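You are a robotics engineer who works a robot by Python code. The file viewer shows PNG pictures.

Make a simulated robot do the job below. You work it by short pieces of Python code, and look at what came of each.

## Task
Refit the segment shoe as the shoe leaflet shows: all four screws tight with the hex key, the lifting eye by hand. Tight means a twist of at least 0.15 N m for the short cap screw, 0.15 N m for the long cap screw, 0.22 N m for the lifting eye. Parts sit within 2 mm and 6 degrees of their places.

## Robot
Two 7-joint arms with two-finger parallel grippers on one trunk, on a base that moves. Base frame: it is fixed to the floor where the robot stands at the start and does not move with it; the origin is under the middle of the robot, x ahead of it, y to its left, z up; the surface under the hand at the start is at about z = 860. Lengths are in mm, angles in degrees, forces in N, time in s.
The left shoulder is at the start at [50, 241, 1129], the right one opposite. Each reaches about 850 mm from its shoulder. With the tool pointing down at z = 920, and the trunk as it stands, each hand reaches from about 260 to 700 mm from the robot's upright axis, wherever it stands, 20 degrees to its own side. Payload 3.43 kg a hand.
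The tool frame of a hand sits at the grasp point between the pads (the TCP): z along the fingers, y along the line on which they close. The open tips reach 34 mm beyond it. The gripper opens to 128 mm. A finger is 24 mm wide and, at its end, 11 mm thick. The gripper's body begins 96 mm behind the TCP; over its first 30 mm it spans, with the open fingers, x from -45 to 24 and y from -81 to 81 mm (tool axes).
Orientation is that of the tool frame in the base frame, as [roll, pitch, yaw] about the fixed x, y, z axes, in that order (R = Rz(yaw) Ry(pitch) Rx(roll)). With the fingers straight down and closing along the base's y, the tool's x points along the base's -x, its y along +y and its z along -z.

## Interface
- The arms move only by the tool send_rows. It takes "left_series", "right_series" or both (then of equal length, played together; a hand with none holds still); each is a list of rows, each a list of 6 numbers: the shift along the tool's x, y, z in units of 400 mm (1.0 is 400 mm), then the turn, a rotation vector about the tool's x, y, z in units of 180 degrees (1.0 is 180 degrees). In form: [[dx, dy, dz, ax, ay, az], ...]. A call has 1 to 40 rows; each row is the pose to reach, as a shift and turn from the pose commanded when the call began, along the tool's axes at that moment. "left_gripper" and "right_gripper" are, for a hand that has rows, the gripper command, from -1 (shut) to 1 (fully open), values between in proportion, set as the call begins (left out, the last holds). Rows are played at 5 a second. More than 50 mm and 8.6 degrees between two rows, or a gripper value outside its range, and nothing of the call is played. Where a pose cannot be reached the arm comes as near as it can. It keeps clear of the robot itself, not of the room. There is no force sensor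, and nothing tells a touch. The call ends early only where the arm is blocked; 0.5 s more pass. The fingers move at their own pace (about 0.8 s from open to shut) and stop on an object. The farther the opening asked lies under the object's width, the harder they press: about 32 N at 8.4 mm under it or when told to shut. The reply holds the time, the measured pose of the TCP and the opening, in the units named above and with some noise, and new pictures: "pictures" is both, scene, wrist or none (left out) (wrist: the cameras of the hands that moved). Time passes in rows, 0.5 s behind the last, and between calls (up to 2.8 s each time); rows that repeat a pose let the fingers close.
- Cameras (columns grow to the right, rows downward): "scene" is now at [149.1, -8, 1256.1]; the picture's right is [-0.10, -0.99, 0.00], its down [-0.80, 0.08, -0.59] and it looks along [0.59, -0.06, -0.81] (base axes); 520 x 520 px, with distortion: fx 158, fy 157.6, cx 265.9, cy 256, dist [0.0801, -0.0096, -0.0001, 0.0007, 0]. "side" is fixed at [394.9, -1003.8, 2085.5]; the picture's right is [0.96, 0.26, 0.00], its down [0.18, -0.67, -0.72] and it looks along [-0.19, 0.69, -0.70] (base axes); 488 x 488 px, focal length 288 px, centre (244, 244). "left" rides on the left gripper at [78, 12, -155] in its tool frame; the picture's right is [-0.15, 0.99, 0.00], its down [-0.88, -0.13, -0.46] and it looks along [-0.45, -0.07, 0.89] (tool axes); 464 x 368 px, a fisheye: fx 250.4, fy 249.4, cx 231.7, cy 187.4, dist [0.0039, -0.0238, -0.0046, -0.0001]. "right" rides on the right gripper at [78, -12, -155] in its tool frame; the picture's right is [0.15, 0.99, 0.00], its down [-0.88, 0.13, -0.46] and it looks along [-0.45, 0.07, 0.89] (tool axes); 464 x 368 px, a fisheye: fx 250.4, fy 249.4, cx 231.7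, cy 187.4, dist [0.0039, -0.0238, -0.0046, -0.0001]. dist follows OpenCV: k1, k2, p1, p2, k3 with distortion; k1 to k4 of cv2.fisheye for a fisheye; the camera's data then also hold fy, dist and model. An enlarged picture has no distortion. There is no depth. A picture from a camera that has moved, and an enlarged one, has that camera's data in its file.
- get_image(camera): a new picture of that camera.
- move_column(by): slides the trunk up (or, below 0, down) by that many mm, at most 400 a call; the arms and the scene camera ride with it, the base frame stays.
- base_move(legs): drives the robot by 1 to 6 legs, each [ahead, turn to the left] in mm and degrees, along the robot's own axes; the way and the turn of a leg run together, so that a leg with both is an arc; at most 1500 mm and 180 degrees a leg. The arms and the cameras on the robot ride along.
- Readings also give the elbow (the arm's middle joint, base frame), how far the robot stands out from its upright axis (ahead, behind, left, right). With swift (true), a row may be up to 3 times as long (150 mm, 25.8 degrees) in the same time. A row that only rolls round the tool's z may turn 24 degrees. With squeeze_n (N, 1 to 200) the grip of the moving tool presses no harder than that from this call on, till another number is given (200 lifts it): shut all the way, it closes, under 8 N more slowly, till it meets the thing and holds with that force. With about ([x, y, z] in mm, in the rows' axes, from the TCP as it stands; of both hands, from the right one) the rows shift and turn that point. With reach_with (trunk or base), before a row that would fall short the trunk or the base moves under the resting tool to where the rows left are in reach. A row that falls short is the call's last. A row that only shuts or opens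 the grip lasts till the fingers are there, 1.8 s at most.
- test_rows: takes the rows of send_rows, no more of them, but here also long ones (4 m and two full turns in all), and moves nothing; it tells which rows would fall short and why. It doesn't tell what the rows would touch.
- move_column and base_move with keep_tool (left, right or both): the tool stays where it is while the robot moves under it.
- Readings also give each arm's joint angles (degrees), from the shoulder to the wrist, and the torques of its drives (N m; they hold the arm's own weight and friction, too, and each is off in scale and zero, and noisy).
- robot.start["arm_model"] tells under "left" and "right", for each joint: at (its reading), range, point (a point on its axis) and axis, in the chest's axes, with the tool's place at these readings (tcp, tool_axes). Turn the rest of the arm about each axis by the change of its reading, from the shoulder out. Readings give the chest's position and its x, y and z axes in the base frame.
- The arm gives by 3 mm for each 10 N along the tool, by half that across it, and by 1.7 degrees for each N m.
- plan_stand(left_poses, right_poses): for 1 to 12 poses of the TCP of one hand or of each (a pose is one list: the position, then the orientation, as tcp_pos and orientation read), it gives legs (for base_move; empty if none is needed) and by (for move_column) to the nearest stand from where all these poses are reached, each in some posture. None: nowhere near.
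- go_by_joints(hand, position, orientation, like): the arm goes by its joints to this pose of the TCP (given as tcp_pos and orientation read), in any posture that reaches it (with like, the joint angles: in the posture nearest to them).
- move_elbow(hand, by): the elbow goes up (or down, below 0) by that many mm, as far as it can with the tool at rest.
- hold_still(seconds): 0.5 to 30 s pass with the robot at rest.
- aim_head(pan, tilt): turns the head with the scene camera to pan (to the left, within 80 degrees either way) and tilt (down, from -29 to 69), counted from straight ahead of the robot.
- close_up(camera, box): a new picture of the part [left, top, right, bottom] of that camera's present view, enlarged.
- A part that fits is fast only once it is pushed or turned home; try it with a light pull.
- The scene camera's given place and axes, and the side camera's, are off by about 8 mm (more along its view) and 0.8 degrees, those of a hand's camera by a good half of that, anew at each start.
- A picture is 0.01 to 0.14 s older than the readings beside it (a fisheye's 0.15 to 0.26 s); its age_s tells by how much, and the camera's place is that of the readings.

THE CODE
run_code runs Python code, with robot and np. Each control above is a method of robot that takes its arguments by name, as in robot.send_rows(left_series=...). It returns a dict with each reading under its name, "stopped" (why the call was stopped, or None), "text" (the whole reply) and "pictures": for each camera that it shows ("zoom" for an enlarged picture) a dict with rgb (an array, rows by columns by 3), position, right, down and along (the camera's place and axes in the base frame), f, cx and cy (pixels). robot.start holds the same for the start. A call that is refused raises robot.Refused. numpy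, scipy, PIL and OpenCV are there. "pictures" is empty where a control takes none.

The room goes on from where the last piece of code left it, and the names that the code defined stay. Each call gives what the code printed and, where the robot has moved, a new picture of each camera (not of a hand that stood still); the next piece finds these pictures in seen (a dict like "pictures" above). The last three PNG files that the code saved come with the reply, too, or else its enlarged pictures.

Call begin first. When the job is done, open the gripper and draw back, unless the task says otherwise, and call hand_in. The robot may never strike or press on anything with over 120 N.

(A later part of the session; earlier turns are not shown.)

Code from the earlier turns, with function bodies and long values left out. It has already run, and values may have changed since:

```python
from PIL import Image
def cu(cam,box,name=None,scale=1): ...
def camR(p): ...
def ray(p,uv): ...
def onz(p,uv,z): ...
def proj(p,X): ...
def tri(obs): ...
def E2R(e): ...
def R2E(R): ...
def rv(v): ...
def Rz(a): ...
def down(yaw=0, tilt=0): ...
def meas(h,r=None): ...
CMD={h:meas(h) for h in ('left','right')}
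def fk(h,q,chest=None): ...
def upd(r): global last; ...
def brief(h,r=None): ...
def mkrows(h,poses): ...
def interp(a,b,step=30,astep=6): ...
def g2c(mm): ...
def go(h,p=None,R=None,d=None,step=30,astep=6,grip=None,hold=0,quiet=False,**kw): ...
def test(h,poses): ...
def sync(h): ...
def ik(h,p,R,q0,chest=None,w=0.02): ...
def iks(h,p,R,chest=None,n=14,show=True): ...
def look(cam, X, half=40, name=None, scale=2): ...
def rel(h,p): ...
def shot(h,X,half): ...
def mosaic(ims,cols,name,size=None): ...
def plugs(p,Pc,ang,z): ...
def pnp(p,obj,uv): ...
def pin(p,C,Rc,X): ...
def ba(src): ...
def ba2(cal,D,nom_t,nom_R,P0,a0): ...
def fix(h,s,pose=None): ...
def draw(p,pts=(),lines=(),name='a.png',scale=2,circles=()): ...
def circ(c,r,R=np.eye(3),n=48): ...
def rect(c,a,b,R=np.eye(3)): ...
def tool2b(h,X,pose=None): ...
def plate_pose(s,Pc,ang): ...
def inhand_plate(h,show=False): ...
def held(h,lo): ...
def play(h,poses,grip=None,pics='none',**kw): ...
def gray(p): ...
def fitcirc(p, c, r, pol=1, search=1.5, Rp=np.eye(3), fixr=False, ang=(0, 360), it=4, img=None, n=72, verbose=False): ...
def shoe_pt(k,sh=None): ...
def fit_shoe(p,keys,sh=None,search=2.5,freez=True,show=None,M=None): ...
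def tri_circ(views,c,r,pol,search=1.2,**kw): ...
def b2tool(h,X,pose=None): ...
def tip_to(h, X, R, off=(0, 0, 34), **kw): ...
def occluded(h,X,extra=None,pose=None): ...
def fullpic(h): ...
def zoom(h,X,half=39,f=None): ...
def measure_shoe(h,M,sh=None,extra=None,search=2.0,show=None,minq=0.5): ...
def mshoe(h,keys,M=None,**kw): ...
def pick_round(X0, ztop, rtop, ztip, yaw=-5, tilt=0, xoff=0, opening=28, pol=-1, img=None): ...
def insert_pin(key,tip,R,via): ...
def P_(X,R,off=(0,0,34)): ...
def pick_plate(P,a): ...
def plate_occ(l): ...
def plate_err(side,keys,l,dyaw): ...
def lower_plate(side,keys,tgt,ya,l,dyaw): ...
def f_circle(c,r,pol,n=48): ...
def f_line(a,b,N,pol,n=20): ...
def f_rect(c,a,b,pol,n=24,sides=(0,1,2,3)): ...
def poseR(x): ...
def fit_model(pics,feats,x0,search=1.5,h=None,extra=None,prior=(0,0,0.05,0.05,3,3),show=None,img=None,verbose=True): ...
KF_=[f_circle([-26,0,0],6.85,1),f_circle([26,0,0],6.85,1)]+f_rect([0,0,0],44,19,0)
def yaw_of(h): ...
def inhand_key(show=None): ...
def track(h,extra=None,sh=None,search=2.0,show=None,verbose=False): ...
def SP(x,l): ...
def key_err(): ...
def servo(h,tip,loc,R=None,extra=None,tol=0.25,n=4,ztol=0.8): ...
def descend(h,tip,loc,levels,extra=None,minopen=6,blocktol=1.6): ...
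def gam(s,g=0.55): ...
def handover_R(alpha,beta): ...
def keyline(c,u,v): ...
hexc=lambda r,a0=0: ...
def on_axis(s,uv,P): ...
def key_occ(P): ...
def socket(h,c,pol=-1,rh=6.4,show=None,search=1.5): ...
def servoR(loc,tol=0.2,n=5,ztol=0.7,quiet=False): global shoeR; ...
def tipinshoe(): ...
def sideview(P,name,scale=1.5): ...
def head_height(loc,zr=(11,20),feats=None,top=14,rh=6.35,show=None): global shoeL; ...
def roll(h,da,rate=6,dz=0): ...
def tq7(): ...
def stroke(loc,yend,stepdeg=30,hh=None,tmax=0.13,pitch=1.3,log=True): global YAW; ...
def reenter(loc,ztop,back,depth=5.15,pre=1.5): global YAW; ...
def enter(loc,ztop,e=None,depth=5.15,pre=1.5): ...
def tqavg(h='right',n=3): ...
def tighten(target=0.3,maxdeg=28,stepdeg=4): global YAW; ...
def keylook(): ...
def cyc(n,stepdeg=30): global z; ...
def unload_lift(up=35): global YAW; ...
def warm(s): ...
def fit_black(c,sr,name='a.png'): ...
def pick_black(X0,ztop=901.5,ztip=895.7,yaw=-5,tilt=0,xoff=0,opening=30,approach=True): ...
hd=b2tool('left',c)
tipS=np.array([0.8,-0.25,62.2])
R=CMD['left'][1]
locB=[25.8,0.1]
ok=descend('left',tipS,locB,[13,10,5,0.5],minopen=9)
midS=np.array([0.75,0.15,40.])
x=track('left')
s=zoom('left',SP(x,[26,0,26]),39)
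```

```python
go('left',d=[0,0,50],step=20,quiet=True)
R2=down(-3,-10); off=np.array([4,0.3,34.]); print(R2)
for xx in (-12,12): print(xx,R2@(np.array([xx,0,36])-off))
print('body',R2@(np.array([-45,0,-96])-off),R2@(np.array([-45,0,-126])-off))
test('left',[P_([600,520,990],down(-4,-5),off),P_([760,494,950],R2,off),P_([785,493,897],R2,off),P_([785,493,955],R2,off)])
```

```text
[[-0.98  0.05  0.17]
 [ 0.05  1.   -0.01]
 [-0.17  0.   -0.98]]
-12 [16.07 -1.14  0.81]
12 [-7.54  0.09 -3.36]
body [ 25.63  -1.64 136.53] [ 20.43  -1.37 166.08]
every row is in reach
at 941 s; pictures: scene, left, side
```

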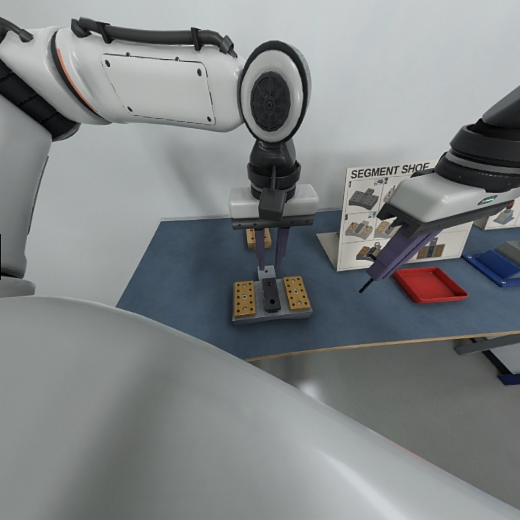

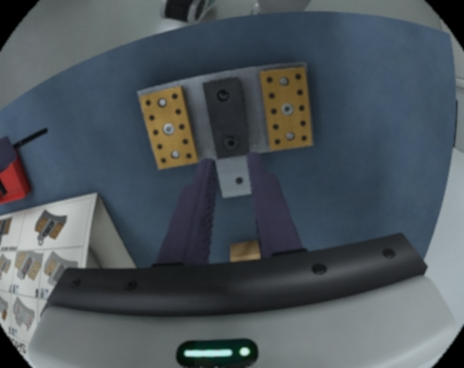

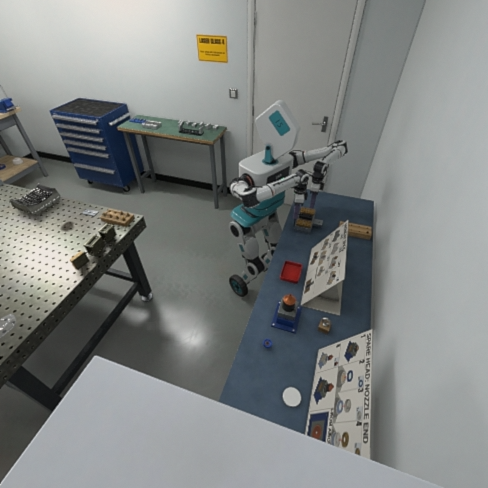

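```python
tip_to('left',[600,520,990],down(-4,-5),off=off,step=25,quiet=True,grip=30)
tip_to('left',[760,494,950],R2,off=off,step=20,quiet=True)
c,R=pick_black([784.3,493.3],ztip=896.8,yaw=-3,tilt=-10,xoff=4)
hd=b2tool('left',c); ax=R.T@np.array([0,0,-1.]); print(hd,ax)
go('left',d=[0,0,12],step=2,hold=1); held('left',9)
s=zoom('left',c); draw(gam(s,0.7),name='b.png',scale=1.5,lines=[circ(tool2b('left',hd),6.45)])
```

```text
circle [783.8  493.43 901.5 ] r 6.45 inl 1.00
circle [782.41 493.27 901.5 ] r 6.45 inl 0.97
left t 949.9 pos [779.5 494.  931.4] ori [-179.9    9.8  177. ] open 30.1 | meas-cmd [-0.94  0.93  0.42] [-0.09  0.2  -0.02] 
   q [  94.5   19.5 -101.1   38.5   92.7  -80.7   48.6] tq [18.34  0.55  3.59 -1.05 -0.04  0.03 -0.15] stopped None
circle [782.77 492.73 901.5 ] r 6.45 inl 0.94
head in tool [ 2.8  -0.22 29.44]
left t 951.7 pos [779.4 493.9 931.4] ori [-179.9    9.8  177. ] open 11.9 | meas-cmd [-1.04  0.83  0.42] [-0.09  0.2  -0.02] 
   q [  94.5   19.5 -101.    38.5   92.7  -80.7   48.5] tq [18.6   0.63  3.63 -0.85 -0.1   0.06 -0.11] stopped None
[ 2.8  -0.22 29.44] [ 0.17 -0.    0.98]
left t 953.2 pos [780.6 492.7 943.1] ori [-179.9    9.8  177. ] open 11.9 | meas-cmd [ 0.16 -0.37  0.12] [-0.09  0.2  -0.02] 
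   q [  95.4   19.2 -100.6   38.    92.7  -81.9   48.3] tq [19.21  0.3   3.61 -0.99 -0.14  0.03 -0.11] stopped None
at 953 s; pictures: scene, left, side, a.png, b.png
```

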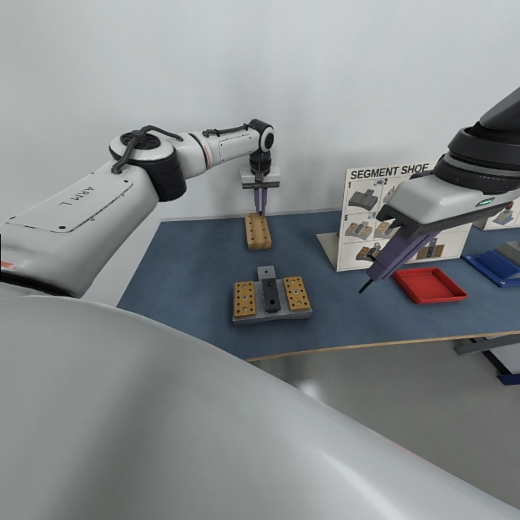

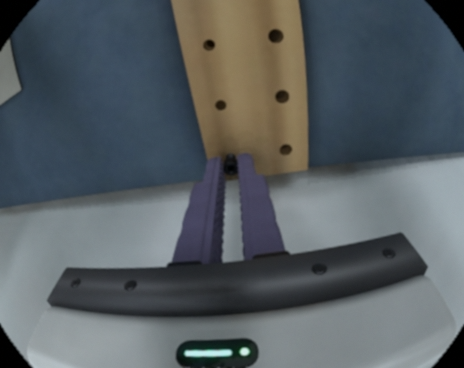

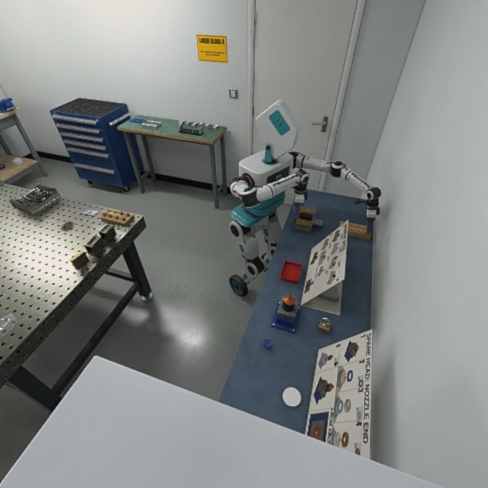

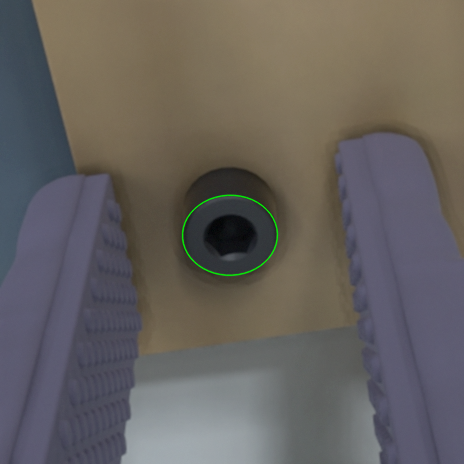

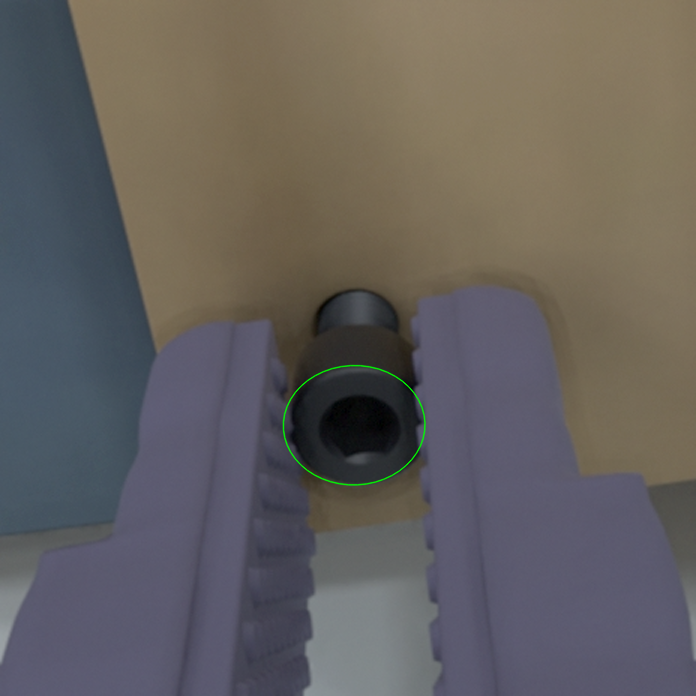

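```python
go('left',d=[0,0,28],step=3,hold=1,quiet=True); held('left',9)
go('left',d=[-8,0,22],step=10,hold=1,quiet=True); held('left',9)
go('left',[510,560,1010],step=20,hold=3); held('left',9)
hd=np.array([2.8,0.3,29.44]); tipS=hd+34*ax
s=zoom('left',tool2b('left',[3,0,45]))
draw(gam(s,0.6),name='a.png',scale=2,lines=[circ(tool2b('left',hd),6.45),circ(tool2b('left',tipS),4)])
test('left',[P_(shoe_pt([-26,0,50]),R,tipS),P_(shoe_pt([-26,0,0]),R,tipS)])
```

```text
left t 960.0 pos [ 510.1  558.7 1011.6] ori [-179.8    9.9  177. ] open 11.8 | meas-cmd [ 0.1 -1.3  1.6] [-0.19  0.11 -0.03] 
   q [ 114.5   43.6 -100.5  118.2   98.9  -89.7  102.2] tq [11.75 -0.42  5.36 -1.58 -0.18 -0.08 -0.11] stopped None
every row is in reach
at 960 s; pictures: scene, left, side, a.png
```

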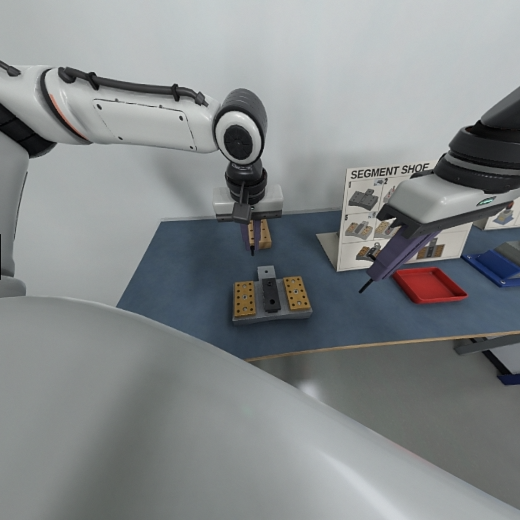

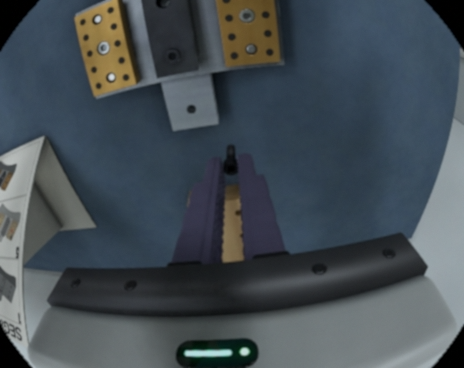

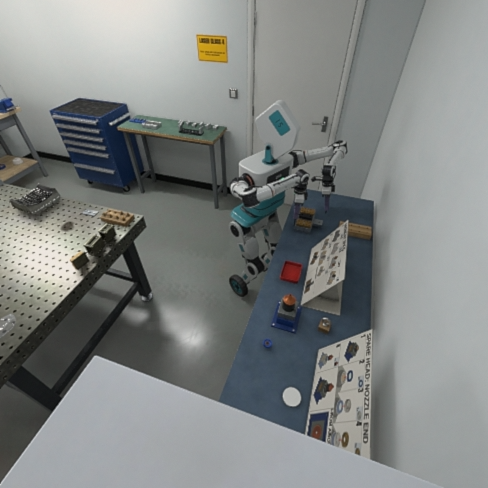

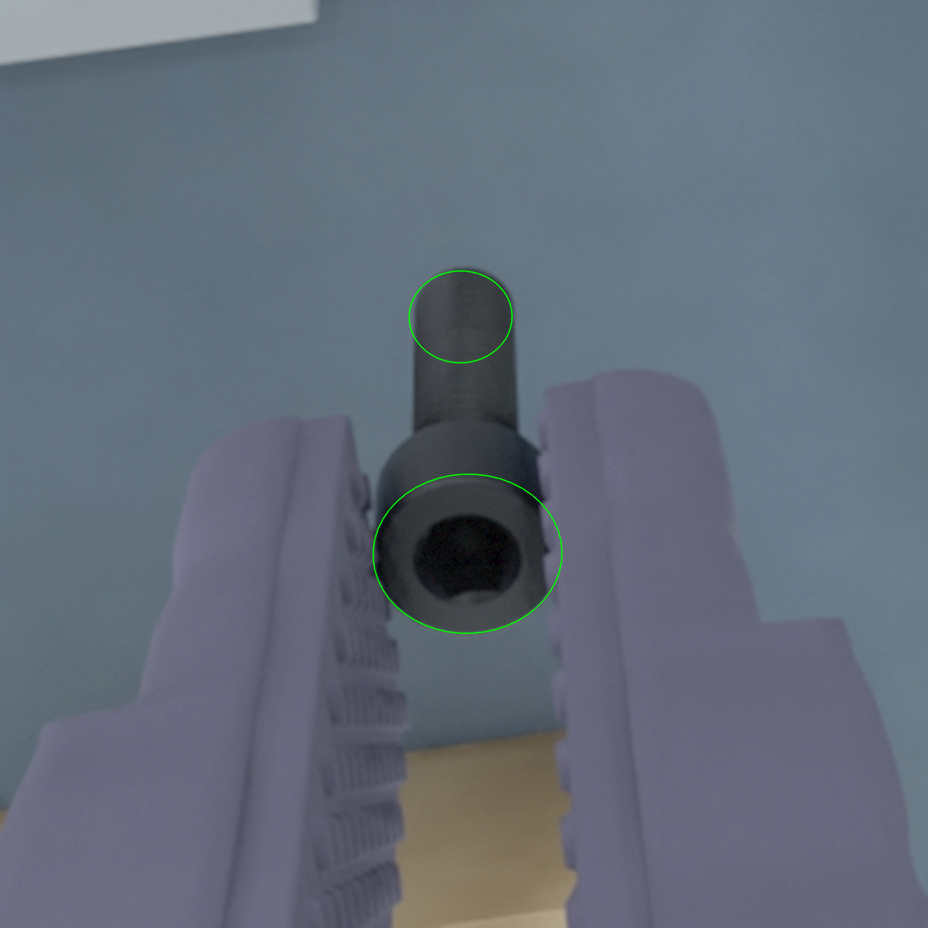

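```python
tipS=tipS+[0.3,0.3,0]; locB=[-26.2,0.1]
tip_to('left',shoe_pt([-26,0,48]),R,off=tipS,step=20,hold=2); held('left',9)
x=track('left',search=3,verbose=True); shoe=x[:4].copy()
x,e=servo('left',tipS,[locB[0],locB[1],26],tol=0.5,n=2)
s=zoom('left',SP(x,[-26,0,23]),39)
draw(gam(s,0.5),lines=[circ(SP(x,[-26.37,0.16,23.3]),6.85),circ(tool2b('left',tipS),4),circ(tool2b('left',hd),6.45)],name='b.png',scale=1.5)
if np.abs(e[:2]).max()<1:
    x,e=servo('left',tipS,[locB[0],locB[1],17],tol=0.3,n=3)
    ok=descend('left',tipS,locB,[13,10,5,1],minopen=9); print(ok)
    s=zoom('left',SP(x,[-26,0,23]),39); x=track('left')
    draw(gam(s,0.5),lines=[circ(SP(x,[-26.37,0.16,23.3]),6.85),circ(tool2b('left',hd),6.45)],name='a.png',scale=1.5)
```

```text
left t 962.2 pos [ 365.   529.1 1013.3] ori [-179.8    9.9  177. ] open 11.8 | meas-cmd [-0.62  0.23  1.2 ] [-0.19  0.11 -0.03] 
   q [117.7  24.7 -94.7 128.6 106.7 -86.7 131. ] tq [10.64  0.58  4.94 -1.96 -0.03 -0.11 -0.04] stopped None
fit [395.64 528.85 900.38  -2.68  -0.66  -0.17] n 443 med 0.06 | per feat -0.02(24) -0.02(24) -0.06(24) -0.02(24) -0.02(24) -0.06(24) -0.06(24) -0.10(11) -0.06(24) - 0.02(24) -0.02(24) -0.02(24) -0.02(24) -0.06(24) -0.02(24) -0.06(24) -0.06(24) -0.10(24) -0.08(24)
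  shoe [395.58 528.88 900.51  -2.69  -0.6   -0.19] err [  1.63   1.12 -22.16]
  shoe [396.11 529.9  900.61  -2.7   -0.57  -0.19] err [0.53 1.02 0.1 ]
  shoe [395.3  530.09 900.26  -2.73  -0.54  -0.33] err [-0.77  0.39 -0.39]
  shoe [395.3  530.09 900.26  -2.73  -0.53  -0.33] err [-0.72  0.3  -9.39]
  shoe [396.21 529.44 900.24  -2.72  -0.59  -0.31] err [ 0.92 -0.65 -0.01]
  shoe [396.79 529.9  900.32  -2.73  -0.64  -0.44] err [0.72 0.35 0.01]
  shoe [395.85 529.97 900.08  -2.71  -0.48  -0.52] err [-0.82  0.08 -0.27]
left t 967.8 pos [367.6 530.  978.7] ori [-179.8    9.9  177. ] open 11.8 | meas-cmd [-0.66 -0.87  2.34] [-0.19  0.11 -0.03] 
   q [114.9  24.2 -99.3 130.5 101.  -83.3 133. ] tq [11.11  0.82  4.64 -1.55 -0.16 -0.24 -0.09] stopped None
  tip in shoe [-25.5   -0.    13.15] lag 0.15
left t 968.7 pos [367.9 530.  974.6] ori [179.9   9.8 176.9] open 11.8 | meas-cmd [-0.36 -0.87  1.24] [ 0.11  0.19 -0.08] 
   q [114.5  24.3 -99.6 130.5 100.6 -83.  132.9] tq [11.18  1.85  4.44 -1.85 -0.67 -0.63 -0.12] stopped None
  tip in shoe [-25.55   0.08  10.03] lag 0.03
left t 970.0 pos [368.2 529.3 970.7] ori [-180.     9.7  176.9] open 11.8 | meas-cmd [-0.06 -1.57  2.34] [ 0.02  0.3  -0.1 ] 
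   q [ 114.    24.2 -100.1  130.6   99.8  -82.6  133.2] tq [11.29  1.22  4.12 -1.8  -0.87 -0.78 -0.08] stopped None
  tip in shoe [-25.53  -0.19   5.67] lag 0.67
left t 971.1 pos [367.5 528.4 967.7] ori [-180.     9.8  176.9] open 11.8 | meas-cmd [-0.76 -2.47  3.34] [ 0.01  0.2  -0.1 ] 
   q [ 113.6   24.1 -100.6  130.9   99.   -82.4  133.5] tq [11.28  1.16  4.27 -1.83 -0.76 -0.67 -0.09] stopped None
  tip in shoe [-25.75   0.28   1.68] lag 0.68
True
at 971 s; pictures: scene, left, side, b.png, a.png
```

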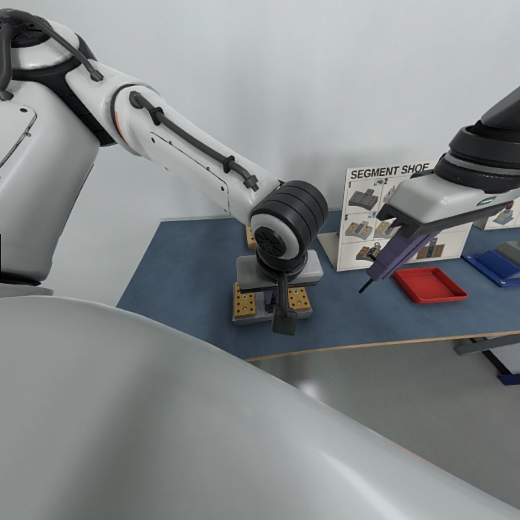

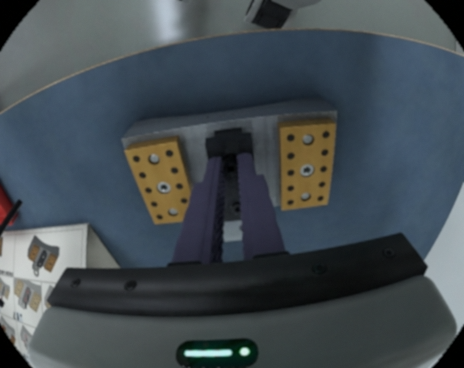

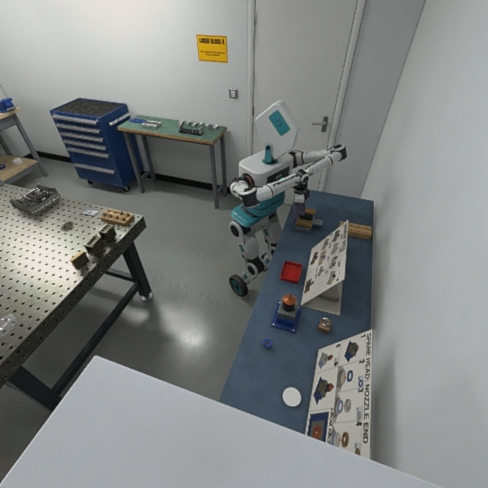

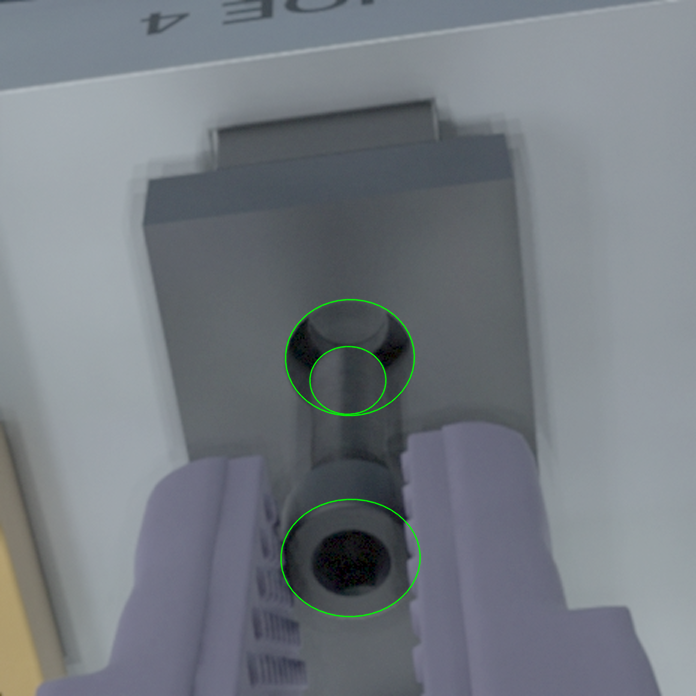

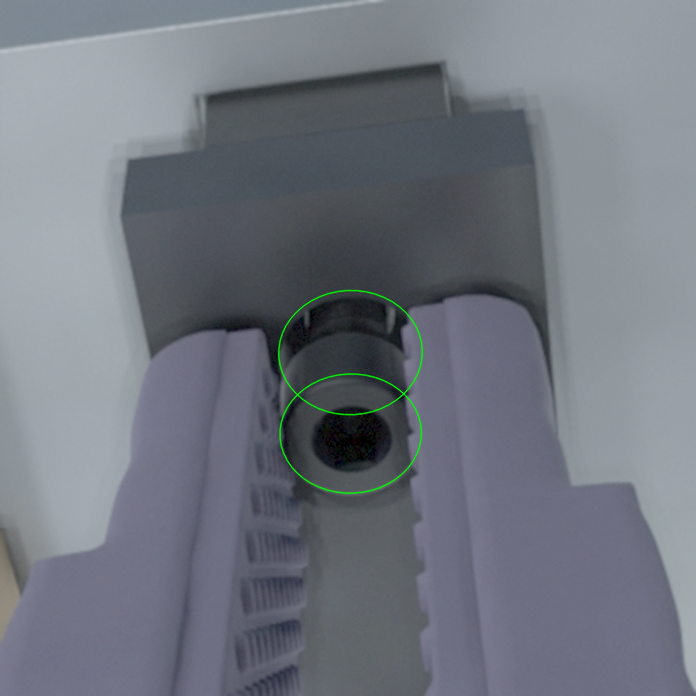

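```python
go('left',d=[-0.7,-0.1,-1.5],step=1,hold=2)
x=track('left'); print((tool2b('left',tipS)-x[:3])@poseR(x))
go('left',grip=26,hold=5)
go('left',d=[0,0,25],step=6,hold=2,quiet=True)
x=track('left')
s=zoom('left',SP(x,[0,0,26]),50)
draw(gam(s,0.5),lines=[circ(SP(x,[sx*26-0.2,0.1,28.3]),6.45) for sx in (-1,1)],name='a.png',scale=2)
```

```text
left t 972.0 pos [366.4 529.8 964.3] ori [-179.8   10.   176.9] open 11.8 | meas-cmd [-1.16 -0.97  1.44] [-0.2   0.01 -0.13] 
   q [ 113.4   23.8 -100.8  131.    98.5  -82.3  134. ] tq [11.51  0.83  4.46 -1.3  -0.17 -0.27 -0.1 ] stopped None
[-25.81   0.22  -0.85]
left t 973.8 pos [366.3 529.8 964.3] ori [-179.8   10.   176.9] open 26.2 | meas-cmd [-1.26 -0.97  1.44] [-0.2   0.01 -0.13] 
   q [ 113.4   23.8 -100.8  131.    98.5  -82.3  134.1] tq [11.14  1.08  4.67 -1.3  -0.1  -0.21 -0.12] stopped None
at 975 s; pictures: scene, left, side, a.png
```

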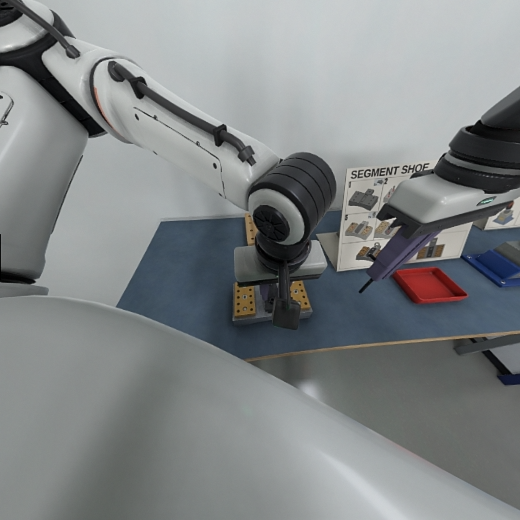

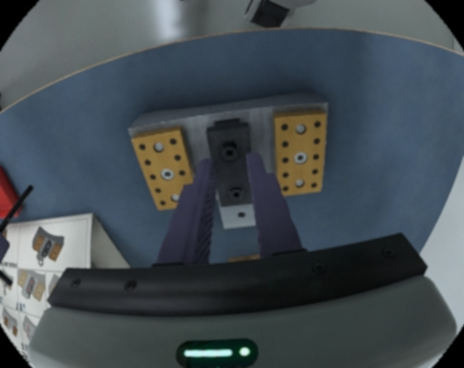

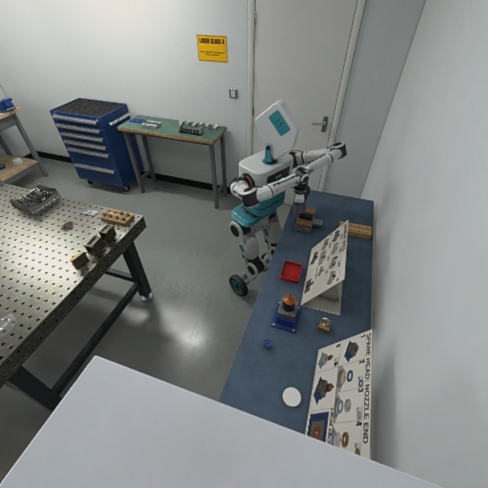

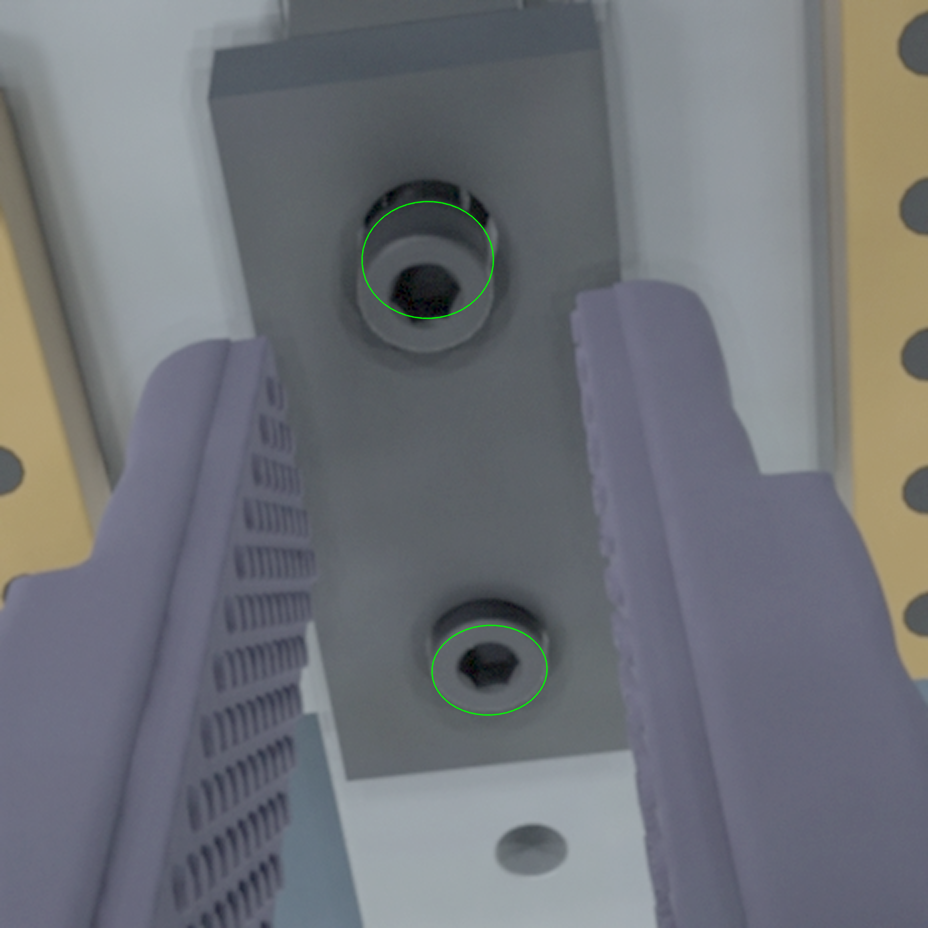

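```python
def sock_centre(s,x,l,z):
    # dark hex socket blob -> ray in shoe frame ; use outer circle fit, abs polarity
    c,r,q=fitcirc(s,SP(x,[l[0],l[1],z]),6.3,0,1.0,img=gray(gam(s,0.5)))
    return c,r,q
views=[]
def addview(h='left'):
    x=track(h); s=zoom(h,SP(x,[0,0,28]),45); views.append((s,x))
addview()
tip_to('left',shoe_pt([-5,0,75]),down(-50),step=15,astep=6,grip=100,hold=3,quiet=True); addview()
tip_to('left',shoe_pt([10,45,75]),down(-90),step=15,astep=6,hold=3,quiet=True); addview()
ims=[]
for s,x in views:
    L=[circ(SP(x,[-26.2,0.1,34]),6.45),circ(SP(x,[-26.37,0.16,23.3]),6.85),circ(SP(x,[25.8,0.1,28.3]),6.45)]
    im=draw(gam(s,0.5),lines=L,name=None,scale=4); row=[]
    for l in ([-26,0,30],[26,0,27]):
        u=np.clip((proj(s,SP(x,l))*4).astype(int),200,1655); row.append(im[u[1]-200:u[1]+200,u[0]-200:u[0]+200])
    ims.append(np.vstack(row))
Image.fromarray(np.hstack(ims)).save('a.png')
```

```text
at 980 s; pictures: scene, left, side, a.png
```

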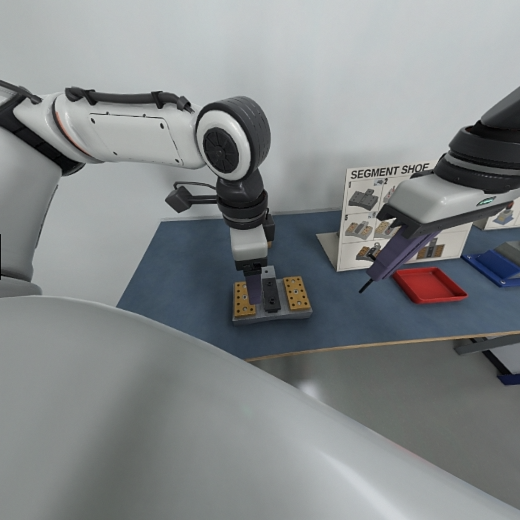

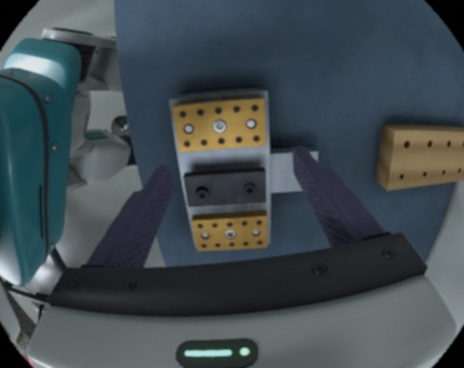

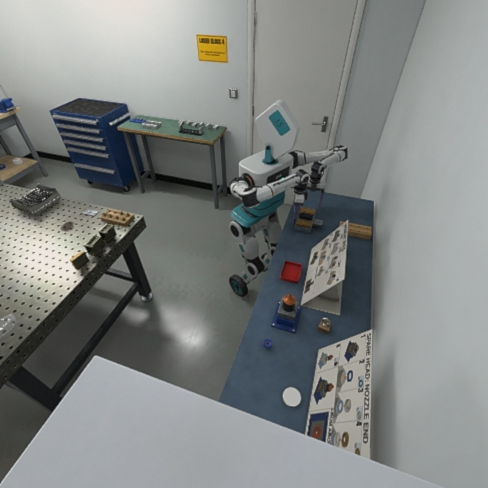

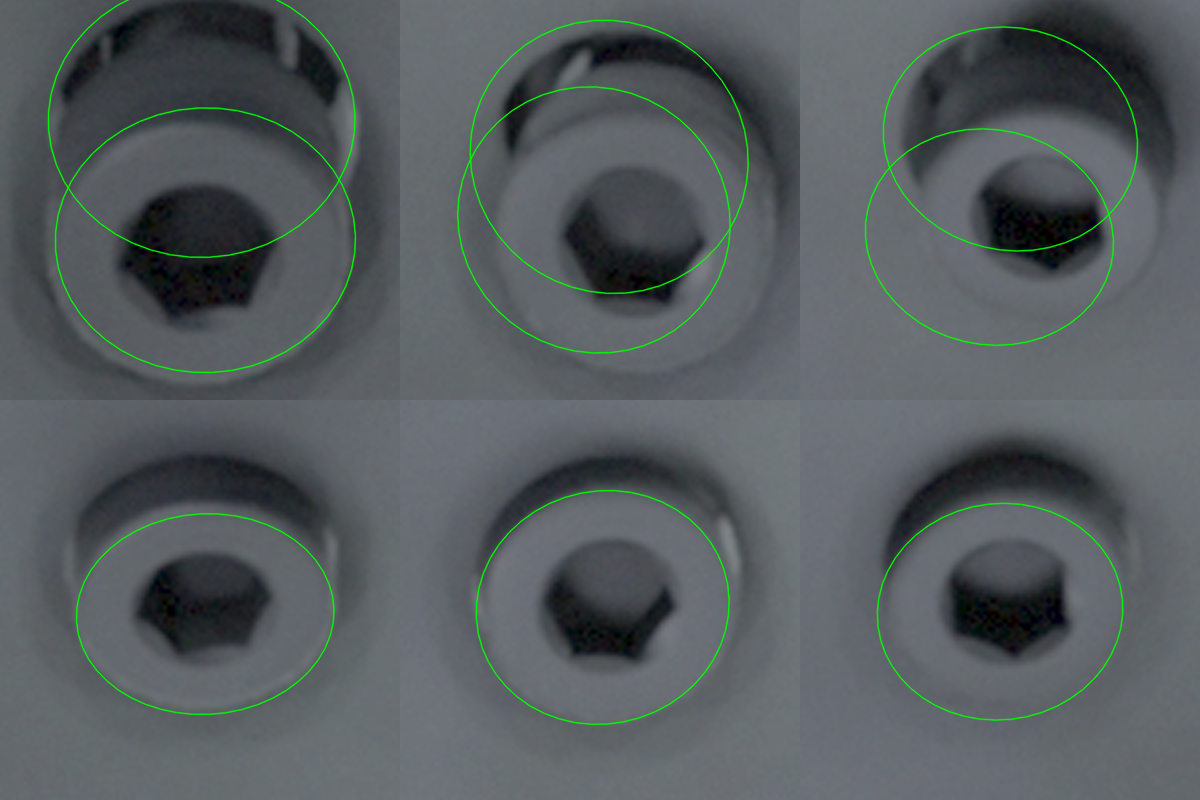

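```python
for f in KF_: print(f[0].min(0),f[0].max(0),f[2][0])
ims=[]
for s,x in views:
    print(x)
    L=[SP(x,f[0]+[-0.37,0.16,23.3-f[0][0,2]]) if False else (f[0]+[-0.37,0.16,23.3-f[0][0,2]])@poseR(x).T+x[:3] for f in KF_]
    ims.append(draw(gam(s,0.5),lines=L,name=None,scale=2))
Image.fromarray(ims[2]).save('a.png');Image.fromarray(ims[1]).save('b.png');Image.fromarray(ims[0]).save('c.png')
```

```text
[-32.85  -6.85   0.  ] [-19.15   6.85   0.  ] 1
[19.15 -6.85  0.  ] [32.85  6.85  0.  ] 1
[ 44.   -17.48   0.  ] [44.   17.48  0.  ] 0
[-44.   -17.48   0.  ] [-44.    17.48   0.  ] 0
[-40.48  19.     0.  ] [40.48 19.    0.  ] 0
[-40.48 -19.     0.  ] [ 40.48 -19.     0.  ] 0
[394.89 529.06 900.64  -2.7   -0.42  -0.24]
[394.89 528.72 900.31  -2.91  -0.25  -0.57]
[395.21 528.5  900.32  -2.69   0.02  -0.27]
at 980 s; pictures: a.png, b.png, c.png
```

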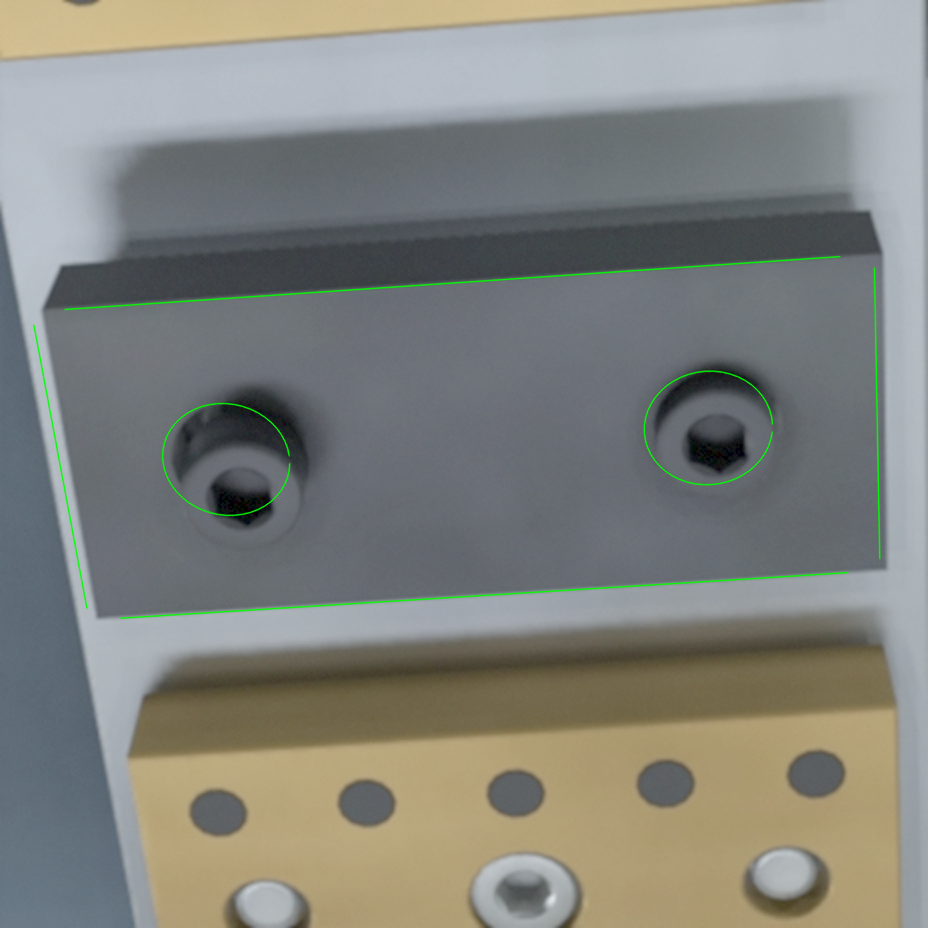

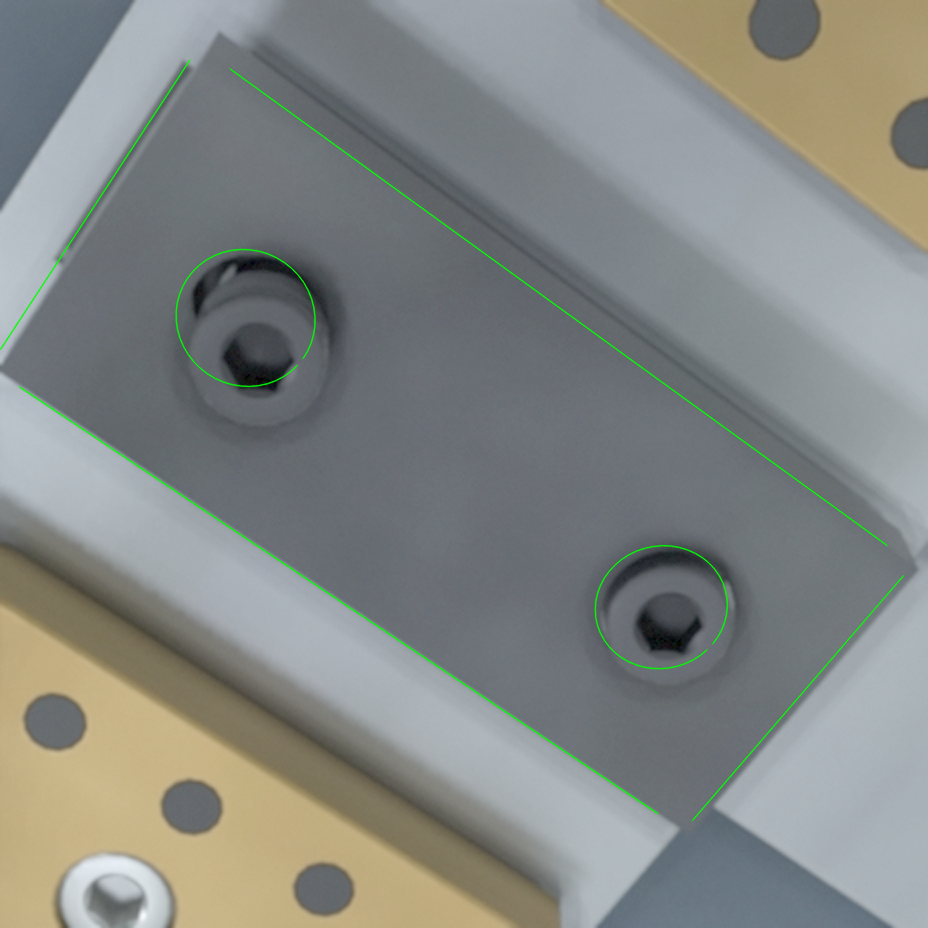

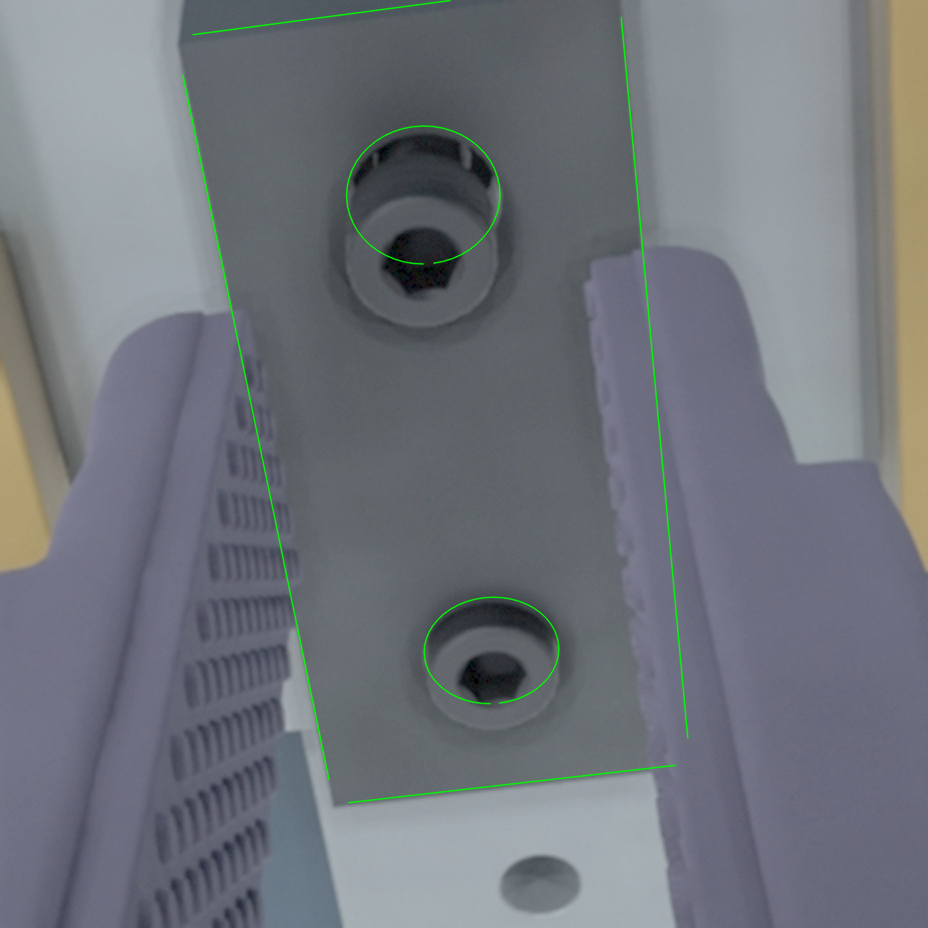

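```python
def toshoe(s,x):
    p=dict(s); Rm=poseR(x)
    p['position']=(np.array(s['position'])-x[:3])@Rm
    for k in ('right','down','along'): p[k]=np.array(s[k])@Rm
    return p
VS=[toshoe(s,x) for s,x in views]
for nm,uv in (('near',[(422,262),(258,359),(241,497)]),('far',[(493,676),(668,622),(717,443)])):
    X,e=tri([(p,np.array(u)/2-0.25) for p,u in zip(VS,uv)]); print(nm,X,np.round(e,1).ravel())
xb=fit_model(VS[1:],KF_[2:],np.array([0.6,0.16,23.3,0]),search=1.2,prior=(0,0,0.1,0.1,3,3)); print(xb)
```

```text
near [-23.88  -0.39  30.89] [ 0.   0.2 -0.3 -0.1  0.2 -0.1]
far [26.33  0.13 26.55] [-0.1  0.   0.1  0.5 -0.4 -0.4]
fit [ 0.51  0.12 23.08 -0.11 -0.15 -0.03] n 182 med 0.024 | per feat 0.03(48) 0.05(47) 0.01(39) -0.02(48)
[ 0.51  0.12 23.08 -0.11 -0.15 -0.03]
at 980 s; pictures: none, as the robot has not moved
```

```python
ft=np.array([0,0.3,36.])
tip_to('left',shoe_pt([-25.7,0.1,45]),down(-110),off=ft,step=15,astep=6,grip=26,hold=3,quiet=True)
x,e=servo('left',ft,[-25.7,0.1,35],tol=0.5,n=2)
x,e=servo('left',ft,[-25.7,0.1,25.3],tol=0.3,n=4,ztol=0.5)
s=zoom('left',SP(x,[-26,0,28]),39); draw(gam(s,0.5),name='b.png',scale=1.5)
go('left',grip=0,hold=4,squeeze_n=8)
s=zoom('left',SP(x,[-26,0,28]),39); draw(gam(s,0.5),name='c.png',scale=1.5)
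go('left',grip=26,hold=4,squeeze_n=200)
go('left',d=[0,0,22],step=6,hold=2,quiet=True)
x=track('left'); s=zoom('left',SP(x,[0,0,26]),50)
draw(gam(s,0.5),lines=[circ(SP(x,[sx*26+0.2,0.1,26.6]),6.45) for sx in (-1,1)],name='a.png',scale=2)
```

```text
shoe [394.66 528.86 900.53  -2.86  -0.1   -0.21] err [-1.11  0.15 -9.95]
  shoe [395.72 529.72 900.56  -2.89   0.03  -0.33] err [ 1.    0.79 -0.02]
  shoe [395.42 529.67 900.25  -2.93   0.11  -0.29] err [-0.28 -0.09 -0.29]
  shoe [395.42 529.66 900.25  -2.93   0.11  -0.29] err [-0.23 -0.07 -9.99]
  shoe [395.4  529.42 899.85  -2.89   0.    -0.29] err [-0.02 -0.21 -0.4 ]
left t 986.5 pos [368.4 530.2 962.8] ori [-179.8   -0.1   70.3] open 11.0 | meas-cmd [-0.95 -0.93  1.38] [0.16 0.15 0.3 ] 
   q [100.3  30.4 -90.6 127.1 100.1 -88.3  19.2] tq [11.85  0.56  5.25 -0.87  0.07  0.   -0.09] stopped None
left t 988.1 pos [368.4 530.2 962.8] ori [-179.8   -0.1   70.3] open 26.1 | meas-cmd [-0.95 -0.93  1.38] [0.16 0.15 0.3 ] 
   q [100.3  30.4 -90.6 127.1 100.1 -88.3  19.2] tq [11.76  0.81  5.12 -0.86  0.06 -0.08 -0.09] stopped None
at 989 s; pictures: scene, left, side, b.png, c.png, a.png
```

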